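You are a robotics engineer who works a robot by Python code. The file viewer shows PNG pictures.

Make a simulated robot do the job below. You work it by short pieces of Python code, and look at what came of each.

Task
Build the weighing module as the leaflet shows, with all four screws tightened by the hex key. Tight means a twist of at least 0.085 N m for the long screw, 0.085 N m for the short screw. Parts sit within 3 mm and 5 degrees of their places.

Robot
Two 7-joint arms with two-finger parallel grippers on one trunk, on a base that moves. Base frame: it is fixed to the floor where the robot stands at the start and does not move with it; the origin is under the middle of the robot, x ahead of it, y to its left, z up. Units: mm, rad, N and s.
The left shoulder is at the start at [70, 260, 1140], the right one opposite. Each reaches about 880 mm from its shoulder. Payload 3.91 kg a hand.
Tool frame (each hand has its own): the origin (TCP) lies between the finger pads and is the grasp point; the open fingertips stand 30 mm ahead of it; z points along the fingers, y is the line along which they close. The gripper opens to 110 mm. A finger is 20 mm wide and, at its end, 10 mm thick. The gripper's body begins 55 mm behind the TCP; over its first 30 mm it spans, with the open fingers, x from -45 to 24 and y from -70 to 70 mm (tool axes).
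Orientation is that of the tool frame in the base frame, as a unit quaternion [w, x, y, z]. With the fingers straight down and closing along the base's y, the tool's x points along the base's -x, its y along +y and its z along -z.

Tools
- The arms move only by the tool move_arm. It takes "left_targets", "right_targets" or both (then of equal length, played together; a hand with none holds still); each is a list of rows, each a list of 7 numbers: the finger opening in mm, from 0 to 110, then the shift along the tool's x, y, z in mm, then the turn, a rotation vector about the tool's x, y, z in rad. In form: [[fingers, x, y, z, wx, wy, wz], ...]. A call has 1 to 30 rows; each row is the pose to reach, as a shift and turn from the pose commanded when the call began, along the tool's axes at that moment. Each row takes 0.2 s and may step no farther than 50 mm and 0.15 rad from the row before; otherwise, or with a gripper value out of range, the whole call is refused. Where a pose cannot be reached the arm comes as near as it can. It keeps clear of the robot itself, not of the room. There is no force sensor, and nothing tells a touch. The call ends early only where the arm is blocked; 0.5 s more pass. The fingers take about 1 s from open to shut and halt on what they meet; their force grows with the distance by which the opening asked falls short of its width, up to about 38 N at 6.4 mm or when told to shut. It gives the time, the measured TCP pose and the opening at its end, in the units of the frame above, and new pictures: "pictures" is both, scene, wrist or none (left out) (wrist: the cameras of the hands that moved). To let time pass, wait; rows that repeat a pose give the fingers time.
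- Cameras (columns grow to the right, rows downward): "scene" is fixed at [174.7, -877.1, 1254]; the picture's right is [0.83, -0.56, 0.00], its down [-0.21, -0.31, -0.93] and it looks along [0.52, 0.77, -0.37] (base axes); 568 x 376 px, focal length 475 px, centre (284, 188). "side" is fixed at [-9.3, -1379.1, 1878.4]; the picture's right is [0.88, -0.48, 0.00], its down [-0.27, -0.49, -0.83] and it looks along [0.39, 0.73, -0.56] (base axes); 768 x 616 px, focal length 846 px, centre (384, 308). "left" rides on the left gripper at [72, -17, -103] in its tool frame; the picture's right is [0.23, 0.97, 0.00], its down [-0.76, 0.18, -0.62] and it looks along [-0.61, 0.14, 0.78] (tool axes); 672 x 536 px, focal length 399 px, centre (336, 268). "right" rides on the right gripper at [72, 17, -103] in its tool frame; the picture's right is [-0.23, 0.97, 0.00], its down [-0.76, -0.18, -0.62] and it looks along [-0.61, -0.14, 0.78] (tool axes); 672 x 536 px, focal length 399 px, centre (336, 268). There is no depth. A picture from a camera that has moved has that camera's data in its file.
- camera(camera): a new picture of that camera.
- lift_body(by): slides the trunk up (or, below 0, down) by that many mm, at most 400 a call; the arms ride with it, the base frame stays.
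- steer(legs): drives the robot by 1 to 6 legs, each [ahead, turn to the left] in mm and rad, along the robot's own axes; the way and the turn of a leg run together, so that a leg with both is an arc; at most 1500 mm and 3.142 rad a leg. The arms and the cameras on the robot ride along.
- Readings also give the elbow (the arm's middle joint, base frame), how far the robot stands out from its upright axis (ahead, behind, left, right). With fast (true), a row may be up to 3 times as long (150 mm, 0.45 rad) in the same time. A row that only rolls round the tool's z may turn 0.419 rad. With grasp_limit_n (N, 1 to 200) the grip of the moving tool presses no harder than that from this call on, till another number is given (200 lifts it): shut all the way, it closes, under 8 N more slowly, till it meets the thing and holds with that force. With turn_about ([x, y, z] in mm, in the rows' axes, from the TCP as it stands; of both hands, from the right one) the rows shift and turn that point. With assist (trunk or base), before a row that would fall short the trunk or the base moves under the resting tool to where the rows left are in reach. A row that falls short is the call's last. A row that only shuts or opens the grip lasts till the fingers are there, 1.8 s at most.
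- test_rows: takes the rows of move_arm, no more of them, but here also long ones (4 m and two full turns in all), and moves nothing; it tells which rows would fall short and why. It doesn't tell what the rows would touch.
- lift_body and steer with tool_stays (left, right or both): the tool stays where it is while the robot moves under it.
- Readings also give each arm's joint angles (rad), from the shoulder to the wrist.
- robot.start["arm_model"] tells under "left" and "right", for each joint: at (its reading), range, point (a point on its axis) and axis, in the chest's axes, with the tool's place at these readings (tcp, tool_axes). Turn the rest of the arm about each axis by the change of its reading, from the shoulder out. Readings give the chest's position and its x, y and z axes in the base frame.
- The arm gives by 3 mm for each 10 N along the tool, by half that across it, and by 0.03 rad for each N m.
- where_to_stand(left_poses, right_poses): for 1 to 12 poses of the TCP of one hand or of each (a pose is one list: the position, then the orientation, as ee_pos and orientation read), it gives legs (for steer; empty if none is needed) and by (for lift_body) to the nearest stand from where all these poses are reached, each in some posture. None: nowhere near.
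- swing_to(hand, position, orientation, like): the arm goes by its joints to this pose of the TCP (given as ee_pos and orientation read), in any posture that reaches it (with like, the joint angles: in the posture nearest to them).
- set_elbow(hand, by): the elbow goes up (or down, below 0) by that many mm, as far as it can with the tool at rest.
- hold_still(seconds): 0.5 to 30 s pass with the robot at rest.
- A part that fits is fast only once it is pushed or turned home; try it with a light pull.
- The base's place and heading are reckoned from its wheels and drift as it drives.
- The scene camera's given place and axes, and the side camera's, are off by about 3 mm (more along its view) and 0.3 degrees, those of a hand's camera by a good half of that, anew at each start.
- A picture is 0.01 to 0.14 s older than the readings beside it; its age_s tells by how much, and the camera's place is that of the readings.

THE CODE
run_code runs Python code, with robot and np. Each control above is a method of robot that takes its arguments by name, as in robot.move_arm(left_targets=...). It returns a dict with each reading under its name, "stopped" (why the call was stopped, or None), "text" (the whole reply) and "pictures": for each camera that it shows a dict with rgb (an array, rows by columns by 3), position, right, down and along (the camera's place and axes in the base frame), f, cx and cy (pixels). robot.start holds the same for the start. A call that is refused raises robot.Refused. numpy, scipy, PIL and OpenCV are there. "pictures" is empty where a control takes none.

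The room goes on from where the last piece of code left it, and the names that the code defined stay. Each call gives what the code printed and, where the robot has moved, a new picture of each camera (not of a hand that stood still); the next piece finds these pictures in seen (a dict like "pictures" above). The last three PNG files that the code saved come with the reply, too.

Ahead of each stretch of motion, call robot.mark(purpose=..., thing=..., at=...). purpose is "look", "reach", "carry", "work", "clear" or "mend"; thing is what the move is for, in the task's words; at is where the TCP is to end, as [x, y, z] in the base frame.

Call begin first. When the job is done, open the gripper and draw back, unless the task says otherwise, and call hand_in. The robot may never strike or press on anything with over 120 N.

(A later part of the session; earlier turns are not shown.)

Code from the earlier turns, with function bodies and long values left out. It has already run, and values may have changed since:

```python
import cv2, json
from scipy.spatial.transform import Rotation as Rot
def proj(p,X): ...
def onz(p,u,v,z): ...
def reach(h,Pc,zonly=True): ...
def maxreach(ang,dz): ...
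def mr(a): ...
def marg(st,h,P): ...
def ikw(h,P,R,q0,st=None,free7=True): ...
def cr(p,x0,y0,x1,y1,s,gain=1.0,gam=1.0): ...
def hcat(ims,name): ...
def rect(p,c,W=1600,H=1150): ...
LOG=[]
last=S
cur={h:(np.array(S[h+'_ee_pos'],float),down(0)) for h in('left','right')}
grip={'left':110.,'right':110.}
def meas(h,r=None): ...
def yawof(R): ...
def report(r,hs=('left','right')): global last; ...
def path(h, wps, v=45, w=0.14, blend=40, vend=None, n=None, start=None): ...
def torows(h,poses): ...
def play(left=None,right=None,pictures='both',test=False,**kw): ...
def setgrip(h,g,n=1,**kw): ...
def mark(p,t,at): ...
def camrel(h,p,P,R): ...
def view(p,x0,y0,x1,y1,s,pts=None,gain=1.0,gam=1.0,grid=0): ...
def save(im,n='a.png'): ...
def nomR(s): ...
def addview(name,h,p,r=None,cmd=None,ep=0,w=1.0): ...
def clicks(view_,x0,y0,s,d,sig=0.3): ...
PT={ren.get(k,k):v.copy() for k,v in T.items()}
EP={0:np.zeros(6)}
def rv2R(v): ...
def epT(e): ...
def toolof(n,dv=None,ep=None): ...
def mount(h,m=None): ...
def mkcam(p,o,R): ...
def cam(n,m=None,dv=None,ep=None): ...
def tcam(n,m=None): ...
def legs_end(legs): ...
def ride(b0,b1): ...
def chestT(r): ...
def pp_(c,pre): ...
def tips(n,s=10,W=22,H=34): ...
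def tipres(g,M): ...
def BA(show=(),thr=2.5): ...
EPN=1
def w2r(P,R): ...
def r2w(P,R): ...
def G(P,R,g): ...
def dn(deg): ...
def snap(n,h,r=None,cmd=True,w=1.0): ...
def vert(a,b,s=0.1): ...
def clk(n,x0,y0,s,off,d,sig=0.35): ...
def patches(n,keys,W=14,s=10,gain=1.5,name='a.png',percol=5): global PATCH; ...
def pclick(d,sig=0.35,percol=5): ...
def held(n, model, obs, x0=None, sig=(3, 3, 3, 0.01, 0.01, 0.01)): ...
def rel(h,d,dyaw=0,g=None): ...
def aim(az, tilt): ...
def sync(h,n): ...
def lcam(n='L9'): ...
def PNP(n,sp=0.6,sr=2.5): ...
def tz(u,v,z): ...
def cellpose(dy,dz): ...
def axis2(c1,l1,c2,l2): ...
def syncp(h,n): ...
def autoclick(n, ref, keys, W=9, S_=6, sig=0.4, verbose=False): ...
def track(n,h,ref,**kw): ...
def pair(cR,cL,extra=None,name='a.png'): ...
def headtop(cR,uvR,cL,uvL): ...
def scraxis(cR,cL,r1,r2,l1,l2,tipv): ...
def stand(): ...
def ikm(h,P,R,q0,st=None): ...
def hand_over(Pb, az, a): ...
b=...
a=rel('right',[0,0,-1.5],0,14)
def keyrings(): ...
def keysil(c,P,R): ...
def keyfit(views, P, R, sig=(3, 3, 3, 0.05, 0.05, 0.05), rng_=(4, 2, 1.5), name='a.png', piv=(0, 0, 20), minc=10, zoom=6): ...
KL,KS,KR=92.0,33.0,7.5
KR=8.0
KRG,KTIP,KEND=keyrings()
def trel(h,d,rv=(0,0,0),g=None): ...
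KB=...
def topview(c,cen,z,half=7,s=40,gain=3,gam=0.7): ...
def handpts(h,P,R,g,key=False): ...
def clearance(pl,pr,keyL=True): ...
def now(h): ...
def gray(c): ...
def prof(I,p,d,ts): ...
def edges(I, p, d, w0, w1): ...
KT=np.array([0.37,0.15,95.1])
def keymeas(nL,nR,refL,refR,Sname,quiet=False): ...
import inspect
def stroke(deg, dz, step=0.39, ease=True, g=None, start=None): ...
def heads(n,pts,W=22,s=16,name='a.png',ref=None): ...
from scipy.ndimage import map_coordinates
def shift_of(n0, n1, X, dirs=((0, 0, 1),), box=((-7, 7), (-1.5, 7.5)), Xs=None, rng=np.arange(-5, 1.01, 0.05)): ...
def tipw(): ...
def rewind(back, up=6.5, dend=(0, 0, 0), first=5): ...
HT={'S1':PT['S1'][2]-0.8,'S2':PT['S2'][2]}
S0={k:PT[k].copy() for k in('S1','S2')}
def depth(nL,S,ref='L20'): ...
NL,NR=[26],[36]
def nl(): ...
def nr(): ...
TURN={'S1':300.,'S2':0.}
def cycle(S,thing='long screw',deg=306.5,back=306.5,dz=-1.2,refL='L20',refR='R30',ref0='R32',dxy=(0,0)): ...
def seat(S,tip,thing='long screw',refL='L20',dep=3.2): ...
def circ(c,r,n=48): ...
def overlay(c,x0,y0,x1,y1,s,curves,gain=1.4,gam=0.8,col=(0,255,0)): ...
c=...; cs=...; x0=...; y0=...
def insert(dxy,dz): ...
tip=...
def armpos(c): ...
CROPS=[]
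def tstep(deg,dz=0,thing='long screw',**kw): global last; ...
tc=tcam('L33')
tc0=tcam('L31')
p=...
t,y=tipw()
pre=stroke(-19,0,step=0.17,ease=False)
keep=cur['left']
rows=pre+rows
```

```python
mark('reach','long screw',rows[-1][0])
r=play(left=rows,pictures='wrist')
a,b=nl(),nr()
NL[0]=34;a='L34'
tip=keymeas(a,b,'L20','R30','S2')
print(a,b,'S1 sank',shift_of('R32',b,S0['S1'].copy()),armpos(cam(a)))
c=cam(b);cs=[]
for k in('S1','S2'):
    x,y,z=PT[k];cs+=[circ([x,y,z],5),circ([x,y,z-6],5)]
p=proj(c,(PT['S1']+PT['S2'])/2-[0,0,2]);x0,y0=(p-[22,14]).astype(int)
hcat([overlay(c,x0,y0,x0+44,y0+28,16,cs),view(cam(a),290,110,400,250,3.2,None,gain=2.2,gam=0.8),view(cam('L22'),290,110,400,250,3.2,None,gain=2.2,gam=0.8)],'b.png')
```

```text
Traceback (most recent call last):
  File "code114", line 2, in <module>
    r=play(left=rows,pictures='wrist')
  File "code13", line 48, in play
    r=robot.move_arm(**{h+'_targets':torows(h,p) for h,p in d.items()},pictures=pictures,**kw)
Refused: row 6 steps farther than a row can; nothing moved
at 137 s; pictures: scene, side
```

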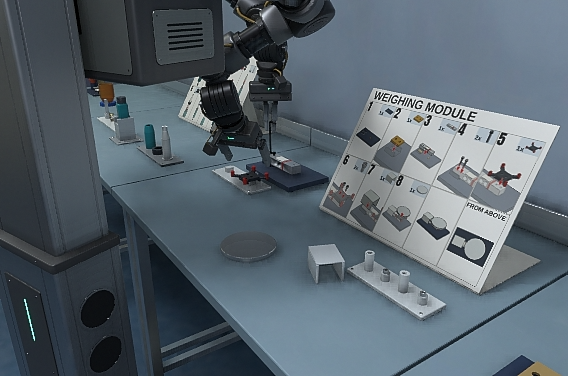

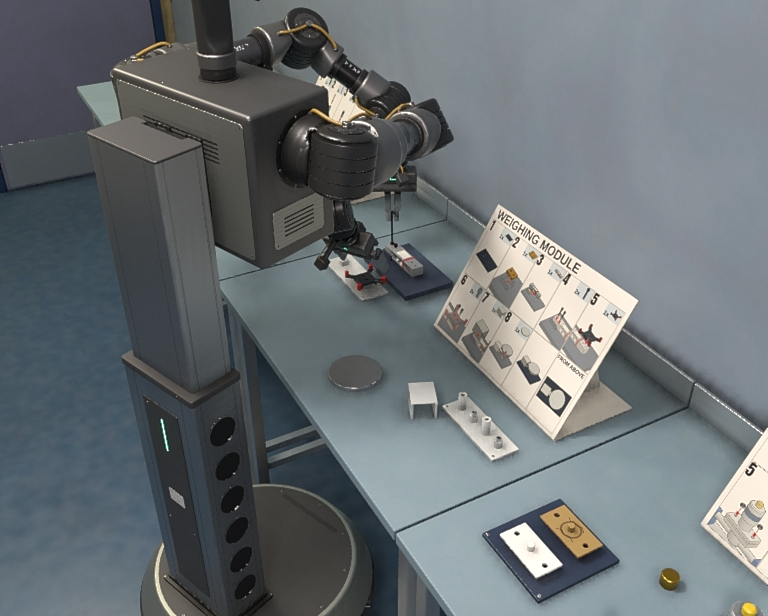

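```python
def rewind(back,up=6.5,dend=(0,0,0),first=5,start=None):
    P0,R0=start or cur['left'];tip=P0+R0@KT;Re,_=epT(EP[EPN]);dend=Re.T@np.array(dend,float);g=grip['left'];out=[]
    def pose(d,a):
        R=R0@rv2R(np.array([0,0,-np.radians(a)]));return (tip+d-R@KT,R,g)
    U=np.array([0,0,up])
    out+=[pose(U*0.45,first),pose(U,first+1)];a0=first+1;H=np.array([dend[0],dend[1],0])
    if np.linalg.norm(H)>2:
        out+=[pose(U+H*0.55,a0+7),pose(U+H,a0+15)];a0+=15;big=True
    else: big=False
    a=back-a0;n=int(np.ceil(np.radians(a)/0.405+(0.85 if big else 1.2)));sp=np.ones(n);sp[0]=0.85 if big else 0.45;sp[-2]=0.85;sp[-1]=0.45
    us=np.cumsum(sp)/sp.sum()
    for u in us:
        w=np.clip((u-0.55)/0.45,0,1);h=1 if big else np.clip(u/0.5,0,1)
        out.append(pose(np.array([dend[0]*h,dend[1]*h,up+(dend[2]-up)*w]),a0+a*u))
    return out
rows=pre+rewind(300-19-0.5,up=HT['S2']+3.5-t[2],dend=(PT['S2'][0]-PT['S1'][0],PT['S2'][1]-PT['S1'][1],HT['S2']+1.5-t[2]),start=pre[-1][:2])
mark('reach','long screw',rows[-1][0])
r=play(left=rows,pictures='wrist')
NL[0]=33;a,b=nl(),nr()
tip=keymeas(a,b,'L20','R30','S2')
print(a,b,'S1 sank',shift_of('R32',b,S0['S1'].copy()),armpos(cam(a)))
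c=cam(b);cs=[]
for k in('S1','S2'):
    x,y,z=PT[k];cs+=[circ([x,y,z],5),circ([x,y,z-6],5)]
p=proj(c,(PT['S1']+PT['S2'])/2-[0,0,2]);x0,y0=(p-[22,14]).astype(int)
hcat([overlay(c,x0,y0,x0+44,y0+28,16,cs),view(cam(a),290,110,400,250,3.2,None,gain=2.2,gam=0.8),view(cam('L22'),290,110,400,250,3.2,None,gain=2.2,gam=0.8)],'b.png')
```

```text
t 141.7 stopped None chest [363.2, -49.0, 1324.7] [363.7, -53.7, 0.374]
  left [870.7 189.7 952.7] err [-0.28  0.67  0.99] rot(mrad) [-1.05  1.9   1.64] w 4.4 q [1.499, 0.002, -1.878, 1.194, -1.26, 0.047, 2.452] elbow [695.8, 328.2, 1289.0]
L34 cam-cur [ 0.73 -0.35  0.18] meas-cur [-0.28  0.67  0.99]
10 points
L34 tool [868.54 185.19 950.69] yaw 2.12 tilt [-3.89 -1.61] | -cmd [0.29 0.16 0.12] [-1.67  3.99  2.16] maxres 2.6
R40 cam-cur [-0.53  0.99  0.27] meas-cur [0.7  2.23 0.7 ]
12 points
R40 tool [735.5  112.1  892.44] yaw 32.13 tilt [483.65 305.51] | -cmd [-0.91  1.3   0.44] [0.02 2.34 3.12] maxres 1.6
tip [867.79 185.17 855.59] to socket [ 0.13 -0.61 -1.62] | side view du [-0.13 -0.03  0.05 -0.12  0.3 ]
L34 R40 S1 sank [-0.98 -3.9  -0.1 ] [-10.55   8.2 ]
at 142 s; pictures: scene, left, side, a.png, b.png
```

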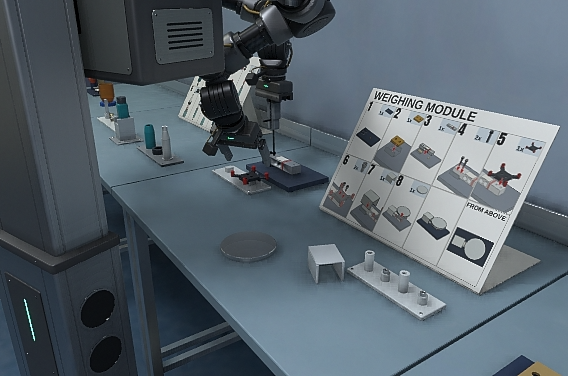

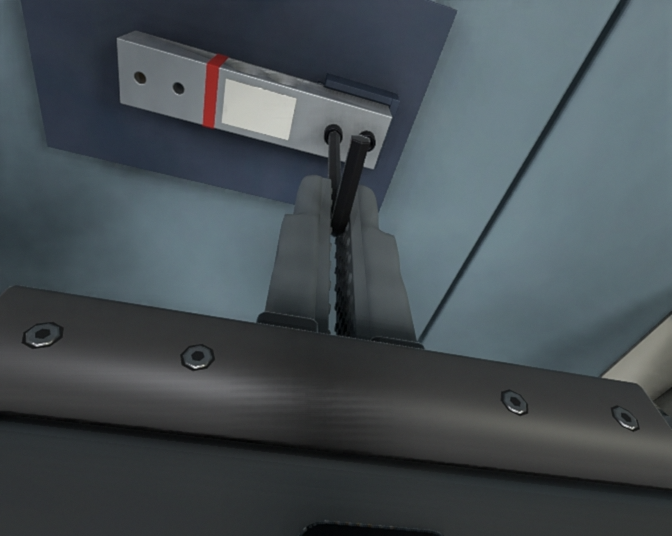

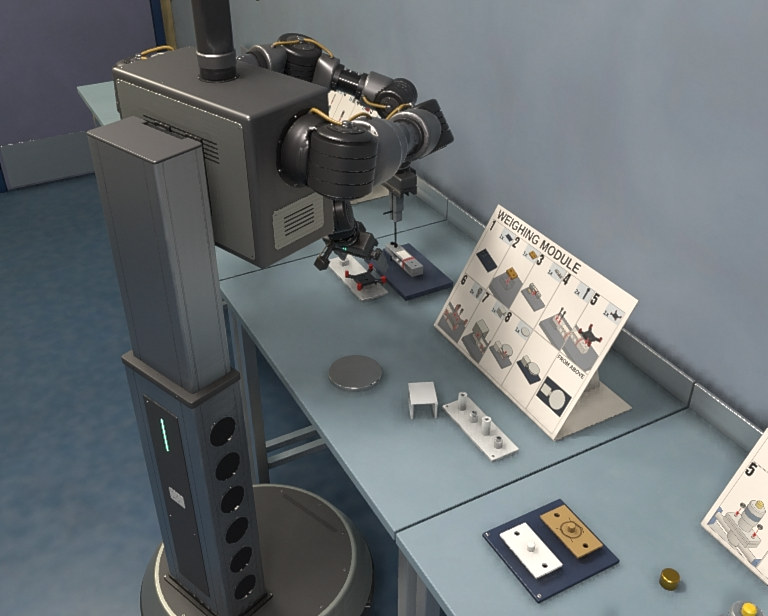

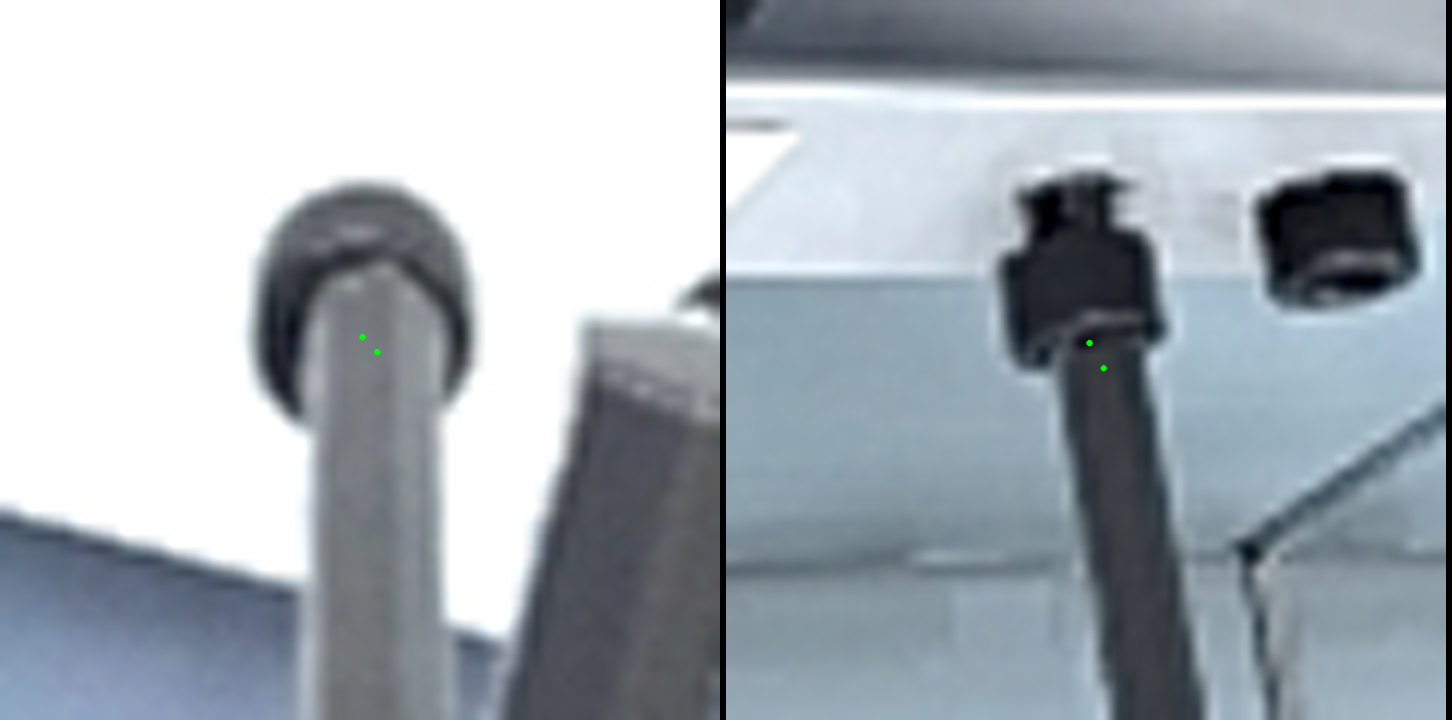

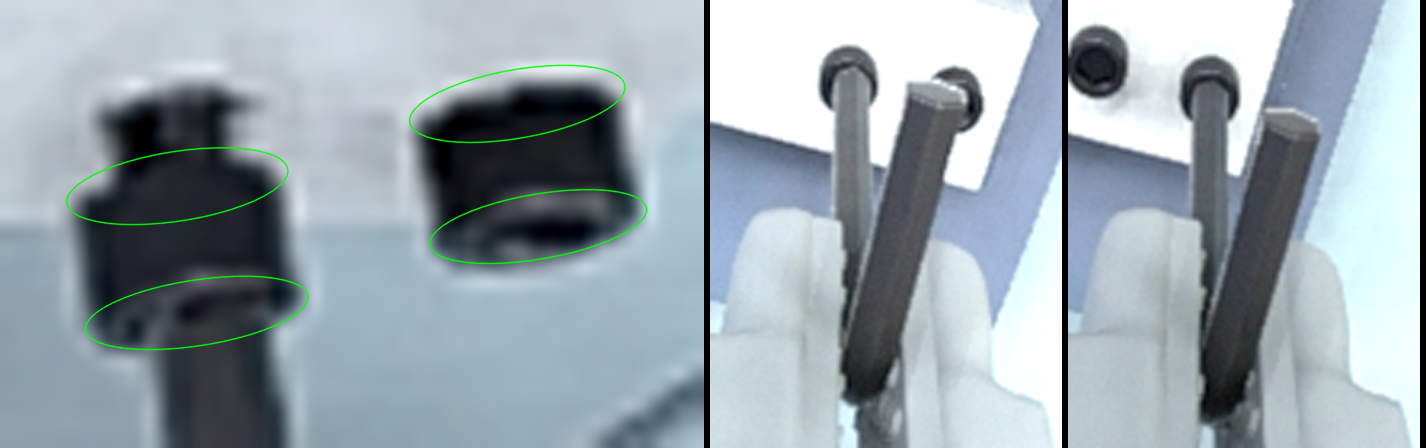

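```python
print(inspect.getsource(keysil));print('KL',KL,'KS',KS,'KR',KR,'KRG',KRG,'KTIP',KTIP,'KEND',KEND,'KB',KB)
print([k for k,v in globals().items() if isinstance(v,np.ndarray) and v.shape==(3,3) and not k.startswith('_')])
```

```text
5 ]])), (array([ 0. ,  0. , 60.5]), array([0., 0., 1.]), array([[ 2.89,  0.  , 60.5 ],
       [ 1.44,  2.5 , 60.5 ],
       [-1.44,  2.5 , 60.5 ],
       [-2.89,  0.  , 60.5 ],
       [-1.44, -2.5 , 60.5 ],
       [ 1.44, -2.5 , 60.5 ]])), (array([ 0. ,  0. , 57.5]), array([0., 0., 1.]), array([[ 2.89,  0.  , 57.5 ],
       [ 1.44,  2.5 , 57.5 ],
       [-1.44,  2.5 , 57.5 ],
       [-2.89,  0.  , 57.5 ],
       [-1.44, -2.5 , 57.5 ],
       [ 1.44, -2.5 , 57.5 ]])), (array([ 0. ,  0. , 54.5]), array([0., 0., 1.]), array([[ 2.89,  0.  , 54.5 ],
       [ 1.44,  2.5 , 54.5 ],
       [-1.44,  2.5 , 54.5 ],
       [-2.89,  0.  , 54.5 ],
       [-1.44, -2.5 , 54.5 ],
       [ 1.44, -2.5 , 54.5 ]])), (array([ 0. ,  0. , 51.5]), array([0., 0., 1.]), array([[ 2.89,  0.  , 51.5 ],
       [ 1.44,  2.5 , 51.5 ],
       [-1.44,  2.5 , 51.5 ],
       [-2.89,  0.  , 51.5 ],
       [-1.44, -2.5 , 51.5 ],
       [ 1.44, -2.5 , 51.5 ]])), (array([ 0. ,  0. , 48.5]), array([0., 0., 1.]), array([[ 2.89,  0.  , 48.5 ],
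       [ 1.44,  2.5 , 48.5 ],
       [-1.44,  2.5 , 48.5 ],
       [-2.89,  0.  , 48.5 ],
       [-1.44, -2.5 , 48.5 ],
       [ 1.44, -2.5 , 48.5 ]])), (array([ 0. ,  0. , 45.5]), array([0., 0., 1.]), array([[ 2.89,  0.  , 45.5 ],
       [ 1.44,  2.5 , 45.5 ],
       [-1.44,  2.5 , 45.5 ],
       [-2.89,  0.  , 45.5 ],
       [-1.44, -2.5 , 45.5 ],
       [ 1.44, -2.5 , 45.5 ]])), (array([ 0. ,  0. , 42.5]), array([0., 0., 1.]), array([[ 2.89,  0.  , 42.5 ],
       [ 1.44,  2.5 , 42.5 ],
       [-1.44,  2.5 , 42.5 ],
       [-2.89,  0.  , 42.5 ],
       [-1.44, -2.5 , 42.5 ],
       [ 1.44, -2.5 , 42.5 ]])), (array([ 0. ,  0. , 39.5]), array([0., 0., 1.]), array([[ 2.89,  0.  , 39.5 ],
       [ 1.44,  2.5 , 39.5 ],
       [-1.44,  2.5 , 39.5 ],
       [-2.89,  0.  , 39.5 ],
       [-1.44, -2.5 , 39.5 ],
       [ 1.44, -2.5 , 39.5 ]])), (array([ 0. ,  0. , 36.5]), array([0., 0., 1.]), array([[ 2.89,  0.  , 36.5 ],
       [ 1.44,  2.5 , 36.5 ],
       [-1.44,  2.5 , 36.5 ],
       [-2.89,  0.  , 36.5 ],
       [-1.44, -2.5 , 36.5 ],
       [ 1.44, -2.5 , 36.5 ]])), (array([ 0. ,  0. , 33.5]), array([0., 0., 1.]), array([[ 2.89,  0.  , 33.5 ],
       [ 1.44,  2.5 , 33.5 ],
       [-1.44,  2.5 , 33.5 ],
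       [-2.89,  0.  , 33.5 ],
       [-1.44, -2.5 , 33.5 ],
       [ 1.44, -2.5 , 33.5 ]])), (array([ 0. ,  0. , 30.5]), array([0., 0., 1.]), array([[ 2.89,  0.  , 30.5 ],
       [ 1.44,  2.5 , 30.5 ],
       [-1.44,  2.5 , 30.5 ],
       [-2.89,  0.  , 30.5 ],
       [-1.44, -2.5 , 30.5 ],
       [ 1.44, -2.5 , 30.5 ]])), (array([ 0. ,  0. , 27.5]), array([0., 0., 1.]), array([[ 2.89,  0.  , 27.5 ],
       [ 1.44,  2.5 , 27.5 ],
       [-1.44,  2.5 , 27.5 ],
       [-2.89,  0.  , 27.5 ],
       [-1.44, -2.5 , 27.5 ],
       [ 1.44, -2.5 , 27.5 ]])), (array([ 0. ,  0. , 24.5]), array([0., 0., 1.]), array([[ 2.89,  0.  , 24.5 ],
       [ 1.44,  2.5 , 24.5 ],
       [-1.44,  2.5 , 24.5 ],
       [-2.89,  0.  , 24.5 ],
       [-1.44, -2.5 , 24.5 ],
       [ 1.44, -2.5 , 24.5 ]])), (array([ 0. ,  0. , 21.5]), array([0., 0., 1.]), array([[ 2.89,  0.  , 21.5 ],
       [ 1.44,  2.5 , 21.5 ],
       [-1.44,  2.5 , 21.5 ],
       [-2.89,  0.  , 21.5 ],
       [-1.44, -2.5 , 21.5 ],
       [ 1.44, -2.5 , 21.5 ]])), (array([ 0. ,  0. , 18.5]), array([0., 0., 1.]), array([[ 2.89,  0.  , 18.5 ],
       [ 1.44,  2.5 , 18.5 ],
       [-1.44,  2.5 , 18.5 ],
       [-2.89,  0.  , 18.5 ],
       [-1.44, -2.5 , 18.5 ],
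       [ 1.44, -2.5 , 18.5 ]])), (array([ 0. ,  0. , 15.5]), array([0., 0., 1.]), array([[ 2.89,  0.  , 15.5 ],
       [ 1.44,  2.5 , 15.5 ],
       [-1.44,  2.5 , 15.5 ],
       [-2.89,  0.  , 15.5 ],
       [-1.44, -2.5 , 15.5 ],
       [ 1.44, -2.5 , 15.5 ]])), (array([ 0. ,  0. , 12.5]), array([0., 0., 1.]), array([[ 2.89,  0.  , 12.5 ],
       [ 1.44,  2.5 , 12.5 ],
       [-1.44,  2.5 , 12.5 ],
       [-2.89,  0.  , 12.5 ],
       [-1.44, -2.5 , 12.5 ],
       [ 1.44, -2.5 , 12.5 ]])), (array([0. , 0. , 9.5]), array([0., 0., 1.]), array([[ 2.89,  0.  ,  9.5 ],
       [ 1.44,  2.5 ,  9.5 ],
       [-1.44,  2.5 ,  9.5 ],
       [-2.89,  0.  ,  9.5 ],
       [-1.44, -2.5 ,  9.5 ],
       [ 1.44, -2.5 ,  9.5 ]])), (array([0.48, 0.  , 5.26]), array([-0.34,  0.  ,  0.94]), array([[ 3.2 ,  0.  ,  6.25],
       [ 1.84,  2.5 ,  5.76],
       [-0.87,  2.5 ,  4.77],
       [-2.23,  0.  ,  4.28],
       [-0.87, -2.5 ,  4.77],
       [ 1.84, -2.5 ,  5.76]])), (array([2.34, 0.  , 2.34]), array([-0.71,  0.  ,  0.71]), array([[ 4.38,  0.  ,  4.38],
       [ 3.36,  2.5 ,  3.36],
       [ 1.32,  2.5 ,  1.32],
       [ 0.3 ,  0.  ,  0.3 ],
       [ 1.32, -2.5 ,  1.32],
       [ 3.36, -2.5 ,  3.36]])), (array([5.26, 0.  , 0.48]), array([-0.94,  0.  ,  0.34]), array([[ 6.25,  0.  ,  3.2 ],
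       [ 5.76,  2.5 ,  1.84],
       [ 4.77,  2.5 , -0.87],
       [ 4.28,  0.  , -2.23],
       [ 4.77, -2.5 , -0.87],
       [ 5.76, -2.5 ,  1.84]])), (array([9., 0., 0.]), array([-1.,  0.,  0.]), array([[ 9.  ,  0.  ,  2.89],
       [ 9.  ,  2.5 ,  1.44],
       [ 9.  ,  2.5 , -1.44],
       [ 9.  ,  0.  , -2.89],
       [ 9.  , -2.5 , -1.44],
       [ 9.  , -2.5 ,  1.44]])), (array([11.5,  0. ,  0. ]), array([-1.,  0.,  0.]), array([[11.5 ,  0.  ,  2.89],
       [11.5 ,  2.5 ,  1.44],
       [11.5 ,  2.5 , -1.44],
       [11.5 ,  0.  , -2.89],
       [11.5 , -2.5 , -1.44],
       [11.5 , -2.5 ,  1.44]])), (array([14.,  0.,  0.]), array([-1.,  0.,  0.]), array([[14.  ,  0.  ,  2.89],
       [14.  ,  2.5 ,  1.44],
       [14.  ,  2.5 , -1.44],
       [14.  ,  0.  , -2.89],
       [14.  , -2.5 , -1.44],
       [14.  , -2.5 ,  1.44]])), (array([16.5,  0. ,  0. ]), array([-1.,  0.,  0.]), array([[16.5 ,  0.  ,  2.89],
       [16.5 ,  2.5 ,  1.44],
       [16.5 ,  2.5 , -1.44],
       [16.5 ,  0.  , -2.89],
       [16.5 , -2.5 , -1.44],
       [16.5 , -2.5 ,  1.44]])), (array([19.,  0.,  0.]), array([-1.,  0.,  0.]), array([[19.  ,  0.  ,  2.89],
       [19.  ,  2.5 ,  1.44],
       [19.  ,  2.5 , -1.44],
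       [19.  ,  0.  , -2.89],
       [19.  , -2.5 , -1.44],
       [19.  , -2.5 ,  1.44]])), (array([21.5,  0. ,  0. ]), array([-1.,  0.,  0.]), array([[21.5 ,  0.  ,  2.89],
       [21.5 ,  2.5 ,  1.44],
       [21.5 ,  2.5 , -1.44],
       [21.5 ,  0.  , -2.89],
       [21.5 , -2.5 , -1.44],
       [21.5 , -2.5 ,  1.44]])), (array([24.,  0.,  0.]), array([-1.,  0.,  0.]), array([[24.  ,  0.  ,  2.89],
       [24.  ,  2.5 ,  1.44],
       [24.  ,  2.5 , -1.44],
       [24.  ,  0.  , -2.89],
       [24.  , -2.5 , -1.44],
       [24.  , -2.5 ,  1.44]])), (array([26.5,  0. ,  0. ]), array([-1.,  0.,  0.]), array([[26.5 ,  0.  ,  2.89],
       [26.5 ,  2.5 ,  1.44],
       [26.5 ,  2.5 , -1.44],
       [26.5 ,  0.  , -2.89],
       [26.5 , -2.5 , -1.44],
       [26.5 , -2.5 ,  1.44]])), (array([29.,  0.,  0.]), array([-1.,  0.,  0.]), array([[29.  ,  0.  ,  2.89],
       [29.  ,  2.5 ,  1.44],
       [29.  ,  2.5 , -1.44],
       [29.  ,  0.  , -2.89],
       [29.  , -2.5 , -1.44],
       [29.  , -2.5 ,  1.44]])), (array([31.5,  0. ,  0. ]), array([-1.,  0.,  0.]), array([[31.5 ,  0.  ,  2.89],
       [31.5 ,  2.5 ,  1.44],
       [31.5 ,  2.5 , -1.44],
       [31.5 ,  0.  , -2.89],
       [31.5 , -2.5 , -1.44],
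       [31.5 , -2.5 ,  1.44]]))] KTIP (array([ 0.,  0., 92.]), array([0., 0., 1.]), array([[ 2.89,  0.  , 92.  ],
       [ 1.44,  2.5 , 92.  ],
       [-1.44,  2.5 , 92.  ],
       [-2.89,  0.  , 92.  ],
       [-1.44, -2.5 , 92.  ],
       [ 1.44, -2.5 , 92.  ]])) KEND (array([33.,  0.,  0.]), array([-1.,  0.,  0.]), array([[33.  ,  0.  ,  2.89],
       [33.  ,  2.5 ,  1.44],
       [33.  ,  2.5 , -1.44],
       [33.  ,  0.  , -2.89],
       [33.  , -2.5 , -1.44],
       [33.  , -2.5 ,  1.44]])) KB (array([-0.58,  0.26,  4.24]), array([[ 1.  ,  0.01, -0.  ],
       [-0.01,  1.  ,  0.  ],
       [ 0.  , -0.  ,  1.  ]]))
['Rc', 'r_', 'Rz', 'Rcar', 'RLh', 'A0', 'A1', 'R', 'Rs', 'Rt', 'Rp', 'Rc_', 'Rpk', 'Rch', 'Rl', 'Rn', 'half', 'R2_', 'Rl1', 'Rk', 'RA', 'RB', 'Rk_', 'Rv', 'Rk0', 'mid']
at 142 s; pictures: none, as the robot has not moved
```

```python
okL=lambda c:(c[2]>62) or (c[0]>11)
def kfit(n,P,R,name=None,rng_=(3,2,1.5)):
    P,R=keyfit([(tcam(n),okL)],P,R,sig=(3,1,0.4,.02,.05,.05),rng_=rng_,name=name,zoom=7);print(n,'top',P,'tip',P+R@[0,0,92]);return P,R
K0=kfit('L22',*KB);K1=kfit('L25',*KB);K1b=kfit('L31',*KB)
Pk=K1b[0]+[2.2,0,0.2];Rk=K1b[1]@rv2R(np.array([0,-0.016,0]))
K2=kfit('L34',Pk,Rk,name='a.png')
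```

```text
keyfit [31] rms 1.4 [-1.7   0.49  4.72] [6.21 4.03 6.92]
L22 top [-2.36  0.9   8.96] tip [ -2.03   0.69 100.95]
keyfit [26] rms 0.97 [-4.64  0.8   0.17] [ -41.86 -168.43   30.59]
L25 top [-1.85  0.29  4.71] tip [-17.34   4.37  95.31]
keyfit [29] rms 0.87 [-4.64  0.78  0.16] [ -42.46 -168.56   32.71]
L31 top [-1.85  0.26  4.7 ] tip [-17.35   4.38  95.29]
keyfit [25] rms 1.1 [-0.23  0.62  0.14] [-13.46 -22.93 -28.38]
L34 top [0.54 0.61 5.07] tip [-18.49   5.9   94.93]
at 142 s; pictures: a.png
```

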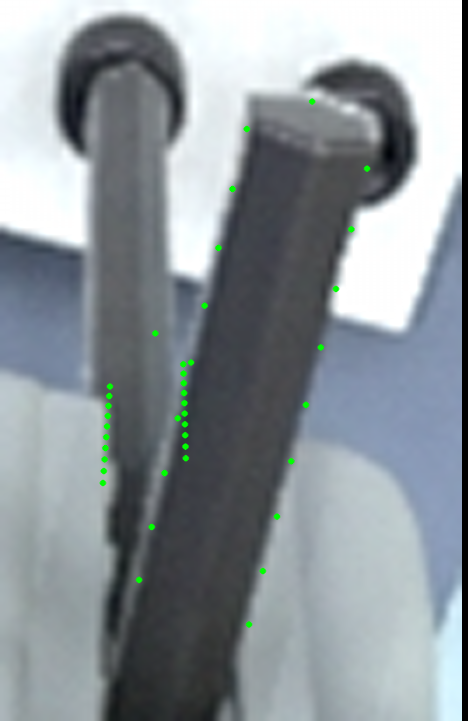

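```python
ims=[]
for n in('L25','L29','L31','L34'):
    im=view(cam(n),324,124,346,148,20,None,gain=2.6,gam=0.8)
    for v in range(0,24,2): cv2.line(im,(0,v*20),(12,v*20),(255,255,0),1)
    for v in range(0,22,2): cv2.line(im,(v*20,0),(v*20,12),(255,255,0),1)
    ims.append(im)
hcat(ims,'a.png')
for n in('L25','L27','L29','L31','L34'):
    I=gray(cam(n));print(n,[np.round(np.mean([e[0] for e in edges(I,(334.6,v),(1,0),3.5,8)]),2) for v in(152.5,158.5,164.5,170.5)])
```

```text
L25 [np.float64(-0.2), np.float64(-0.15), np.float64(0.05), np.float64(-0.05)]
L27 [np.float64(0.17), np.float64(0.1), np.float64(0.2), np.float64(0.0)]
L29 [np.float64(-0.35), np.float64(-0.47), np.float64(0.0), np.float64(-0.07)]
L31 [np.float64(-0.12), np.float64(-0.37), np.float64(-0.02), np.float64(-0.02)]
L34 [np.float64(-0.42), np.float64(0.3), np.float64(0.0), np.float64(1.32)]
at 142 s; pictures: a.png
```

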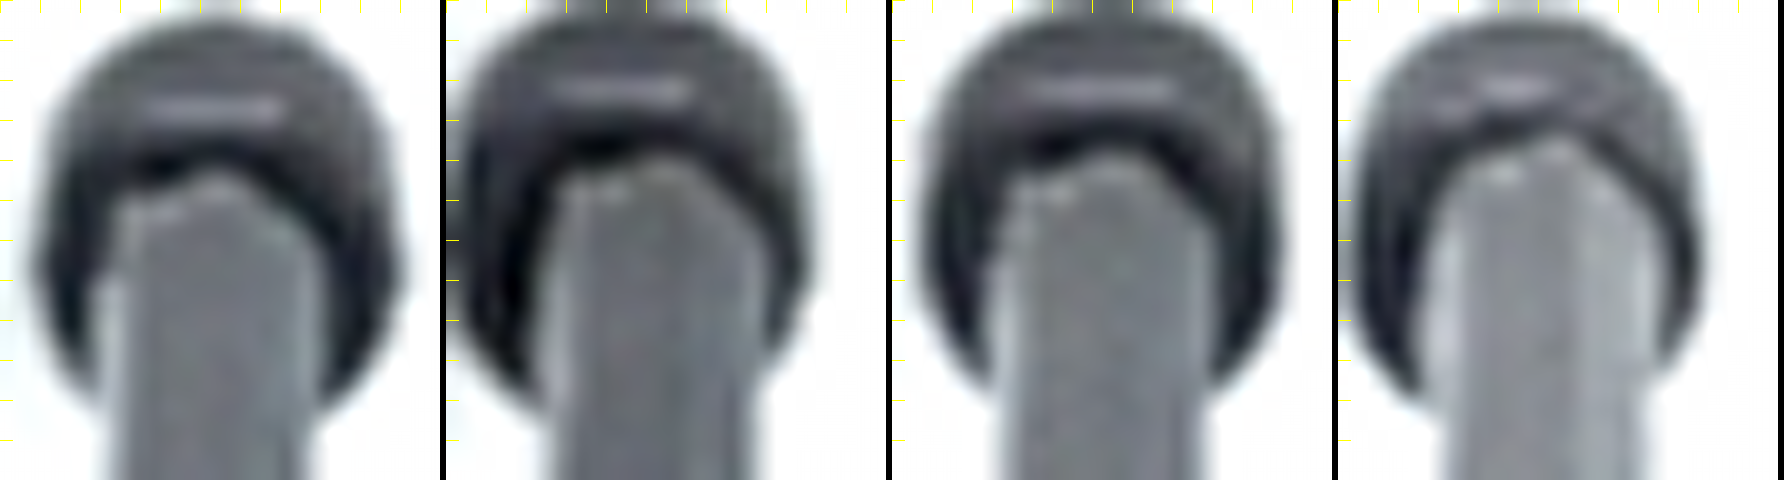

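```python
KT=np.array([0.8,0.05,95.3]);Pt,Rt=toolof('L34');tip=Pt+Rt@KT;print(PT['S2']-tip)
def seat(S,tip,thing='long screw',refL='L20',dep=3.2,**kw):
    d=PT[S]-tip
    rows=insert(d[:2]*0.85,HT[S]-dep-tipw()[0][2])
    mark('work',thing,rows[-1][0]);r=play(left=rows,pictures='wrist',**kw)
    return depth(nl(),S,refL)
if seat('S2',tip,grasp_limit_n=200)>1.3: tip=cycle('S2',deg=300,dz=-1.0)
TURN['S2']
```

```text
[ 0.56 -0.5  -1.43]
t 142.9 stopped None chest [363.3, -49.1, 1324.7] [363.7, -53.7, 0.374]
  left [871.3 189.1 947.7] err [-0.15  0.48  0.49] rot(mrad) [-3.01 -0.14 -0.36] w 4.7 q [1.494, -0.002, -1.881, 1.183, -1.255, 0.044, 2.445] elbow [694.6, 325.8, 1286.9]
L35 cam-cur [ 0.31 -0.52  0.81] meas-cur [-0.15  0.48  0.49]
10 points
L35 tool [869.12 184.73 947.  ] yaw 2.08 tilt [-2.68 -1.06] | -cmd [0.4  0.11 0.93] [-1.12  2.78  1.39] maxres 1.0
tip [868.06 184.65 851.7 ] depth 2.27 cmd depth 3.2 off [0.13 0.08]
t 146.3 stopped None chest [363.9, -50.5, 1322.4] [363.7, -53.7, 0.374]
  left [870.8 189.1 946.8] err [-0.27 -0.22  0.58] rot(mrad) [ 1.06 -3.52 -2.88] w 4.7 q [1.684, -0.086, -2.295, 1.309, -0.876, 0.281, -2.541] elbow [703.4, 306.5, 1346.7]
t 150.1 stopped None chest [363.3, -48.5, 1321.6] [363.7, -53.7, 0.374]
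  left [872.  189.9 952.9] err [0.55 1.2  2.3 ] rot(mrad) [-0.85 -2.09  2.34] w 4.7 q [1.517, -0.002, -1.895, 1.203, -1.25, 0.063, 2.581] elbow [695.1, 327.4, 1289.5]
L36 cam-cur [ 1.96 -0.97  1.21] meas-cur [0.55 1.2  2.3 ]
9 points
L36 tool [870.03 184.94 950.71] yaw 8.76 tilt [-2.11 -0.25] | -cmd [1.32 0.23 1.26] [-0.3   2.21  4.52] maxres 1.3
R41 cam-cur [-0.36  1.01  0.62] meas-cur [0.8  2.23 1.1 ]
12 points
R41 tool [735.7  112.13 892.82] yaw 32.1 tilt [482.9  305.43] | -cmd [-0.71  1.33  0.82] [0.01 3.29 2.99] maxres 1.6
tip [869.03 184.84 855.41] to socket [-1.11 -0.28 -2.26] | side view du [0.1  0.18 0.1  0.08 0.12]
head sank [-0.98 -0.75 -0.1 ] expected -0.8152777777777778 L36 R41
at 150 s; pictures: scene, left, side, a.png
```

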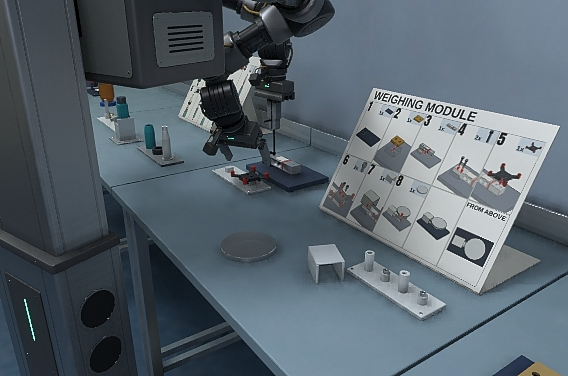

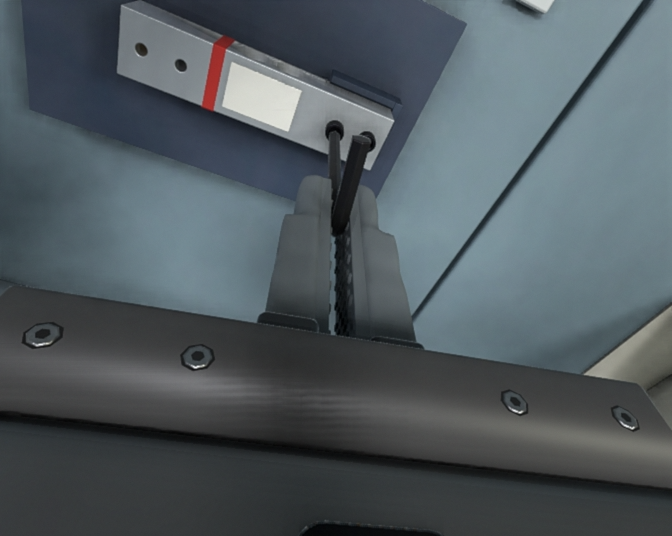

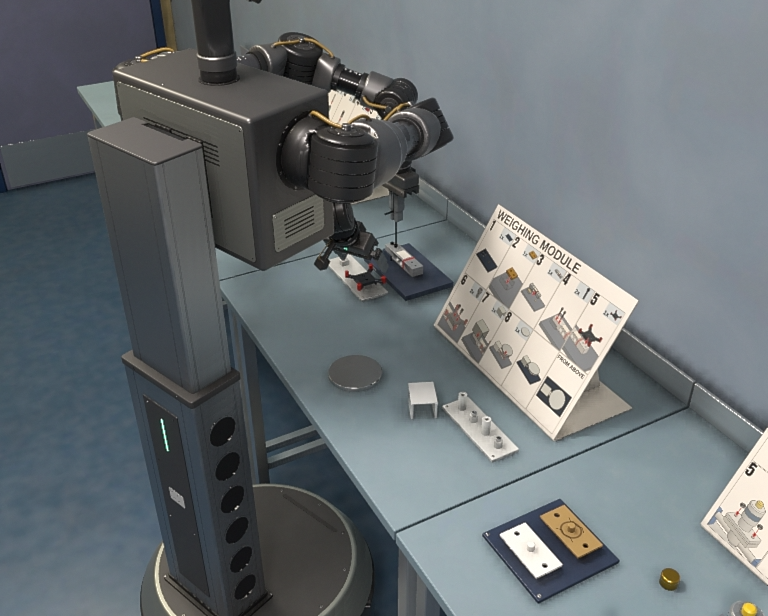

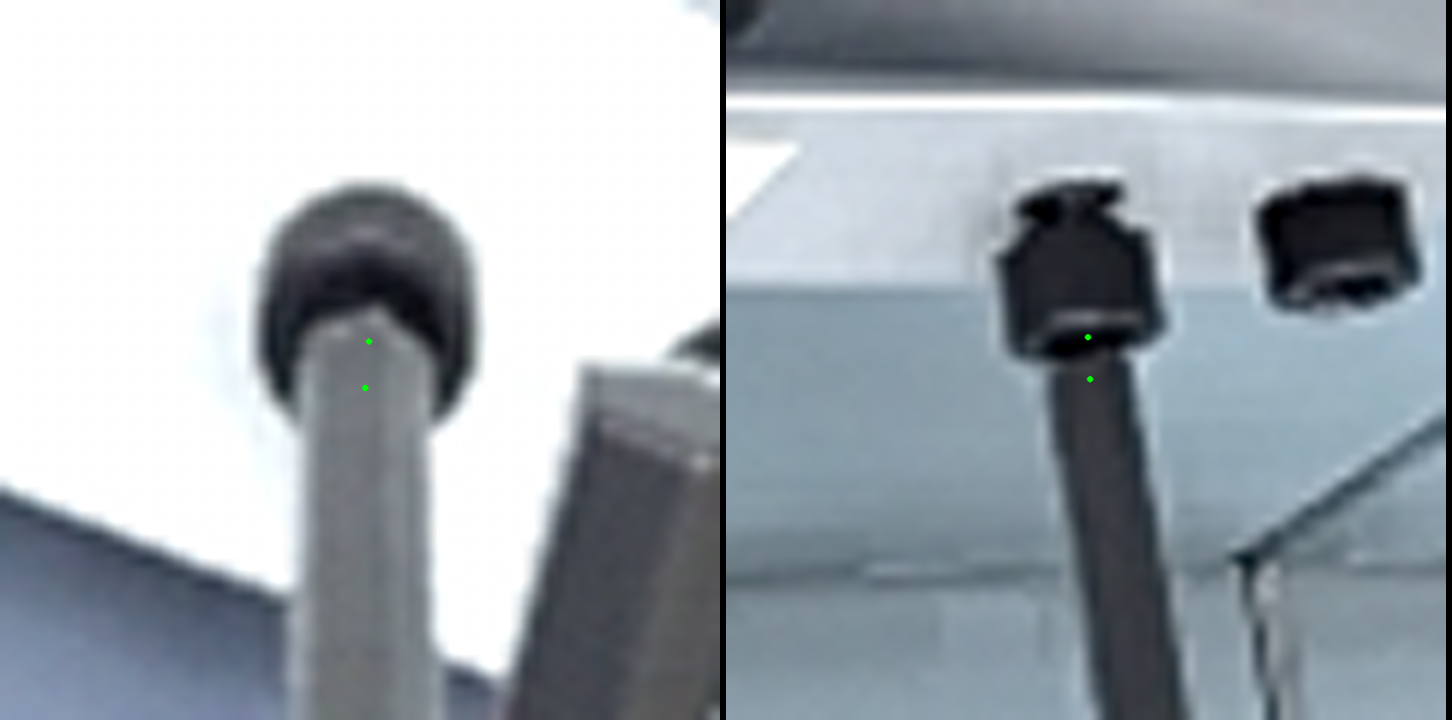

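```python
for i in range(2):
    if seat('S2',tip)<1.3: print('NOT IN');break
    tip=cycle('S2',dz=-1.0)
    if tip is None: break
```

```text
t 151.3 stopped None chest [363.5, -48.3, 1321.6] [363.7, -53.7, 0.374]
  left [870.8 189.  947.7] err [0.29 0.53 1.3 ] rot(mrad) [ 1.45 -5.93  0.35] w 4.7 q [1.51, 0.0, -1.895, 1.21, -1.244, 0.049, 2.583] elbow [695.5, 331.2, 1285.8]
L37 cam-cur [-0.43 -1.16  1.95] meas-cur [0.29 0.53 1.3 ]
9 points
L37 tool [868.38 184.38 946.75] yaw 8.56 tilt [2.88 2.23] | -cmd [ 0.6  -0.09  1.49] [ 2.17 -2.78  1.06] maxres 2.6
tip [867.85 184.52 851.44] depth 1.71 cmd depth 3.2 off [-0.07 -0.04]
t 154.9 stopped None chest [363.2, -49.9, 1324.6] [363.7, -53.7, 0.374]
  left [870.9 188.5 947.9] err [ 0.77 -0.58  2.5 ] rot(mrad) [ 5.52 -3.16 -2.88] w 4.7 q [1.674, -0.084, -2.281, 1.3, -0.895, 0.274, -2.552] elbow [707.4, 304.7, 1345.3]
t 158.8 stopped None chest [363.9, -49.7, 1320.6] [363.7, -53.7, 0.374]
  left [870.8 189.  950.6] err [0.29 0.54 0.83] rot(mrad) [-0.85 -2.09 -1.64] w 4.7 q [1.524, -0.002, -1.911, 1.216, -1.236, 0.072, 2.592] elbow [695.1, 328.4, 1293.3]
L38 cam-cur [0.24 0.54 1.79] meas-cur [0.29 0.54 0.83]
9 points
L38 tool [868.25 184.1  949.34] yaw 8.55 tilt [-3.14 -2.08] | -cmd [ 0.48 -0.37  0.72] [-2.14  3.24  0.9 ] maxres 1.2
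R42 cam-cur [-0.35  1.    0.53] meas-cur [0.9  2.23 1.  ]
12 points
R42 tool [735.87 112.09 892.77] yaw 32.11 tilt [482.81 305.33] | -cmd [-0.54  1.29  0.77] [-0.21  3.35  3.13] maxres 1.6
tip [867.15 183.83 854.04] to socket [ 0.77  0.73 -1.72] | side view du [-0.03 -0.08  0.   -0.02 -0.1 ]
head sank [-0.97 -1.6  -0.1 ] expected -1.648611111111111 L38 R42
t 159.9 stopped None chest [364.0, -49.8, 1320.6] [363.7, -53.7, 0.374]
  left [871.4 188.9 948. ] err [ 0.24 -0.19  2.43] rot(mrad) [-0.85 -2.09 -3.64] w 4.7 q [1.517, -0.003, -1.913, 1.204, -1.232, 0.07, 2.581] elbow [697.8, 326.3, 1288.7]
L39 cam-cur [ 0.96 -1.41  1.24] meas-cur [ 0.24 -0.19  2.43]
9 points
L39 tool [868.79 184.67 945.93] yaw 8.4 tilt [-2.75 -0.18] | -cmd [ 0.36 -0.41  1.5 ] [-0.24  2.85 -1.73] maxres 1.7
tip [867.73 184.59 850.63] depth 1.69 cmd depth 3.2 off [-0.2   0.03]
t 163.4 stopped None chest [363.3, -49.7, 1324.0] [363.7, -53.7, 0.374]
  left [869.7 188.2 944.8] err [-1.08 -1.5   0.23] rot(mrad) [ 0.39 -6.27 -0.14] w 4.7 q [1.672, -0.075, -2.272, 1.306, -0.897, 0.264, -2.557] elbow [702.4, 305.4, 1341.4]
t 167.3 stopped None chest [363.1, -49.5, 1324.3] [363.7, -53.7, 0.374]
  left [871.  189.8 950.8] err [-0.16  0.71  1.87] rot(mrad) [-1.32  3.89  2.35] w 4.7 q [1.506, -0.002, -1.892, 1.196, -1.25, 0.058, 2.573] elbow [694.5, 326.6, 1290.2]
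L40 cam-cur [ 0.21 -0.6  -0.03] meas-cur [-0.16  0.71  1.87]
9 points
L40 tool [868.78 184.86 948.5 ] yaw 8.64 tilt [-6.48 -1.55] | -cmd [ 0.35 -0.23  0.71] [-1.6   6.58  2.44] maxres 2.2
R43 cam-cur [-0.36  1.02  0.42] meas-cur [0.9  2.33 0.9 ]
12 points
R43 tool [735.69 112.2  892.68] yaw 32.13 tilt [483.4  305.34] | -cmd [-0.72  1.4   0.68] [-0.23  2.61  3.2 ] maxres 1.8
tip [867.36 184.64 853.2 ] to socket [ 0.56 -0.07 -1.72] | side view du [0.02 0.18 0.1  0.   0.23]
head sank [-0.97 -2.5  -0.1 ] expected -2.4819444444444443 L40 R43
at 167 s; pictures: scene, side, a.png
```

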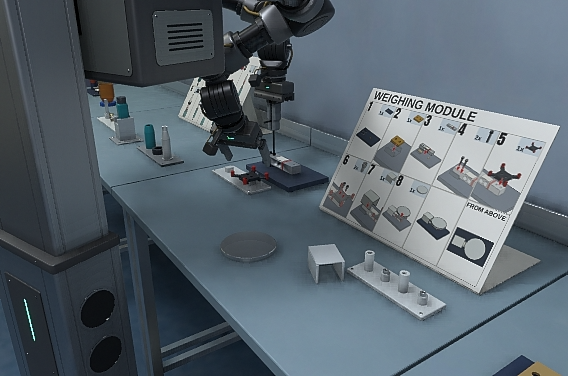

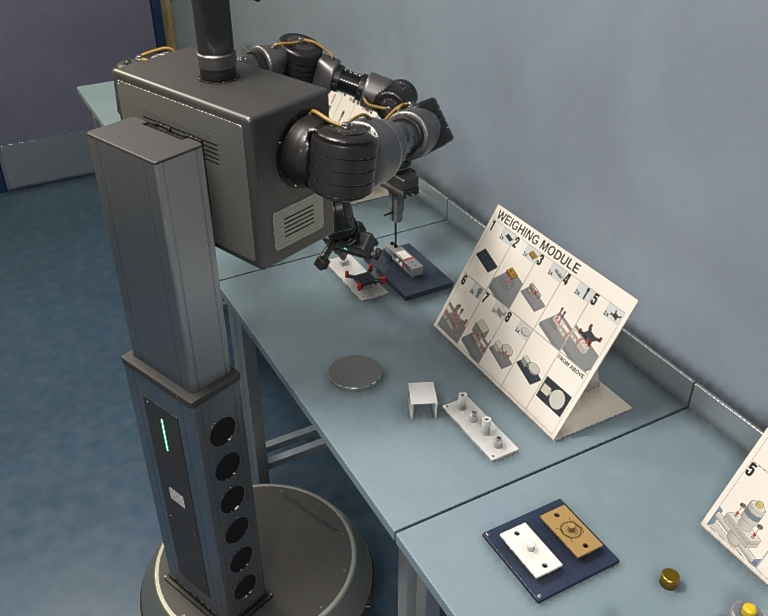

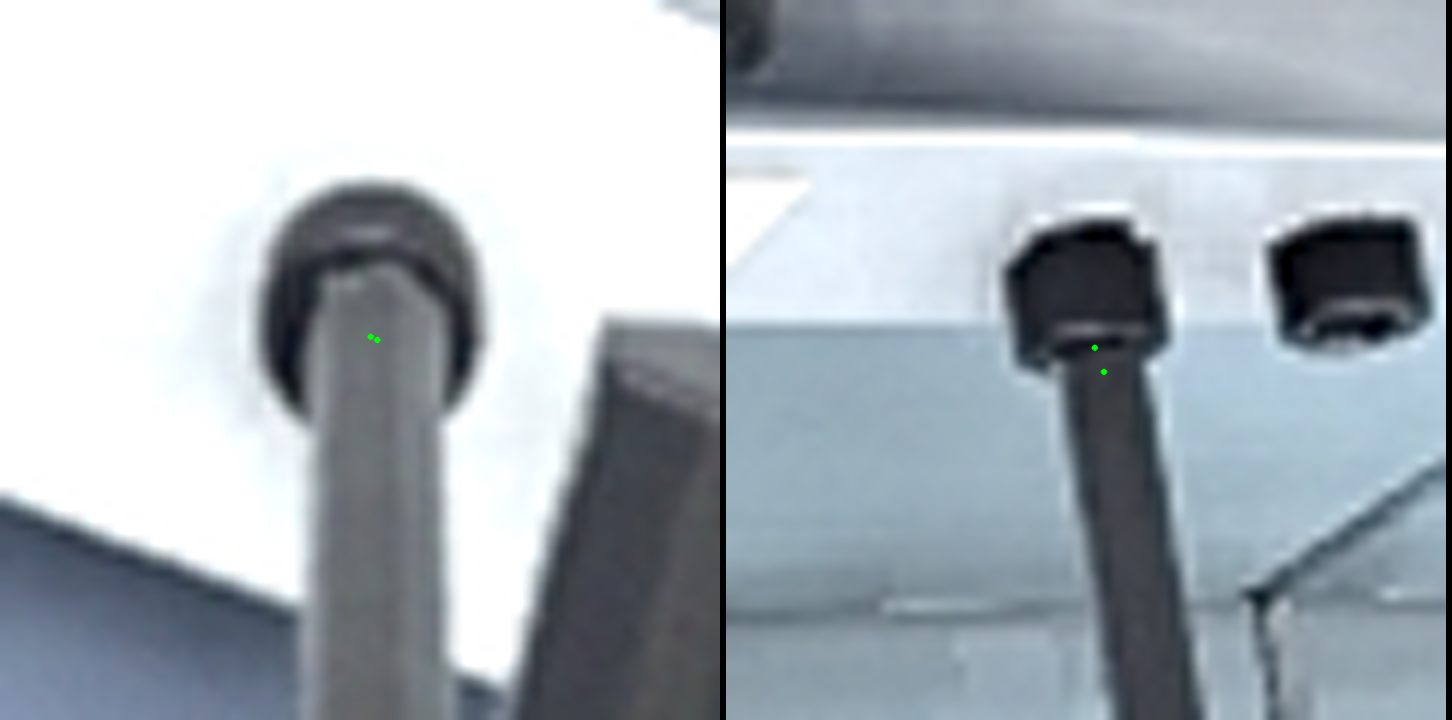

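```python
KTOP=np.array([1.6,0.1,4.3])
def twist(c):
    I=gray(c);t,Rm=mount('left',None);tc=mkcam(c,t,Rm);best=[]
    ss=np.linspace(16,31,14)
    for th in np.arange(-30,8,0.25):
        a=np.radians(th);d=np.array([np.cos(a),np.sin(a),0]);n=np.array([-d[1],d[0],0]);sc=0
        for sg,z in((-1,-1.44 if th>-25 else 0),(1,1.44)):
            q=proj(tc,KTOP+ss[:,None]*d+sg*2.5*n+[0,0,z])-0.5
            f=lambda du:map_coordinates(I,[q[:,1],q[:,0]+du],order=1)
            sc+=np.clip(f(sg*1.3)-f(-sg*1.3),-30,30).mean()
        best.append((sc,th))
    return max(best)[1],round(max(best)[0],1)
for n in('L31','L33','L34','L36','L38','L40'): print(n,twist(cam(n)))
for r_ in LOG[-40:]:
    if 128<r_['time']<138 and 'left' in r_['pictures']: print(r_['time'],twist(r_['pictures']['left']))
if seat('S2',tip)>1.3: tip=cycle('S2',dz=-1.0)
```

```text
L31 (np.float64(0.25), np.float64(56.0))
L33 (np.float64(-19.75), np.float64(25.0))
L34 (np.float64(-0.5), np.float64(57.7))
L36 (np.float64(-0.25), np.float64(54.2))
L38 (np.float64(0.0), np.float64(47.9))
L40 (np.float64(0.0), np.float64(50.0))
128.8 (np.float64(0.25), np.float64(43.2))
129.6 (np.float64(0.25), np.float64(44.3))
130.5 (np.float64(0.25), np.float64(57.8))
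131.5 (np.float64(0.25), np.float64(47.1))
132.3 (np.float64(0.0), np.float64(44.6))
133.2 (np.float64(0.5), np.float64(51.4))
134.1 (np.float64(0.5), np.float64(56.2))
134.9 (np.float64(-0.25), np.float64(54.3))
136.1 (np.float64(-5.0), np.float64(50.2))
137.5 (np.float64(-19.75), np.float64(25.0))
t 168.4 stopped None chest [363.1, -49.6, 1324.3] [363.7, -53.7, 0.374]
  left [871.3 189.3 947.7] err [-0.34  0.27  2.97] rot(mrad) [-1.17  1.9  -1.64] w 4.7 q [1.499, -0.003, -1.895, 1.187, -1.243, 0.054, 2.564] elbow [697.5, 325.6, 1288.4]
L41 cam-cur [ 0.58 -2.22  1.04] meas-cur [-0.34  0.27  2.97]
9 points
L41 tool [869.22 184.6  944.59] yaw 8.53 tilt [-4.82 -0.43] | -cmd [ 0.31 -0.42  1.  ] [-0.48  4.92  0.52] maxres 1.0
tip [867.97 184.49 849.3 ] depth 2.19 cmd depth 3.2 off [ 0.04 -0.07]
t 171.8 stopped None chest [364.2, -49.6, 1324.6] [363.7, -53.7, 0.374]
  left [872.2 189.1 945.9] err [ 0.94 -0.54  2.17] rot(mrad) [-1.01 -0.1  -0.13] w 4.7 q [1.674, -0.087, -2.293, 1.293, -0.881, 0.284, -2.55] elbow [704.6, 300.2, 1344.8]
t 175.9 stopped None chest [363.8, -50.1, 1324.2] [363.7, -53.7, 0.374]
  left [870.4 189.1 950.2] err [-1.24  0.07  2.1 ] rot(mrad) [-0.85 -2.09  2.34] w 4.7 q [1.471, 0.007, -1.824, 1.178, -1.299, 0.003, 2.539] elbow [693.0, 328.8, 1277.6]
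L42 cam-cur [ 0.75 -1.34  1.97] meas-cur [-1.24  0.07  2.1 ]
9 points
L42 tool [868.54 184.29 947.95] yaw 8.65 tilt [-2.71  0.35] | -cmd [-0.37 -0.73  1.  ] [0.3  2.81 2.7 ] maxres 1.5
R44 cam-cur [-0.45  0.82  0.47] meas-cur [0.7  2.03 0.9 ]
12 points
R44 tool [735.62 111.93 892.67] yaw 32.16 tilt [483.54 305.72] | -cmd [-0.79  1.13  0.67] [-0.05  2.26  3.68] maxres 1.8
tip [867.49 184.26 852.65] to socket [ 0.44  0.31 -2.  ] | side view du [0.38 0.45 0.45 0.43 0.5 ]
head sank [-0.97 -3.2  -0.1 ] expected -3.3152777777777778 L42 R44
at 176 s; pictures: scene, side, a.png
```

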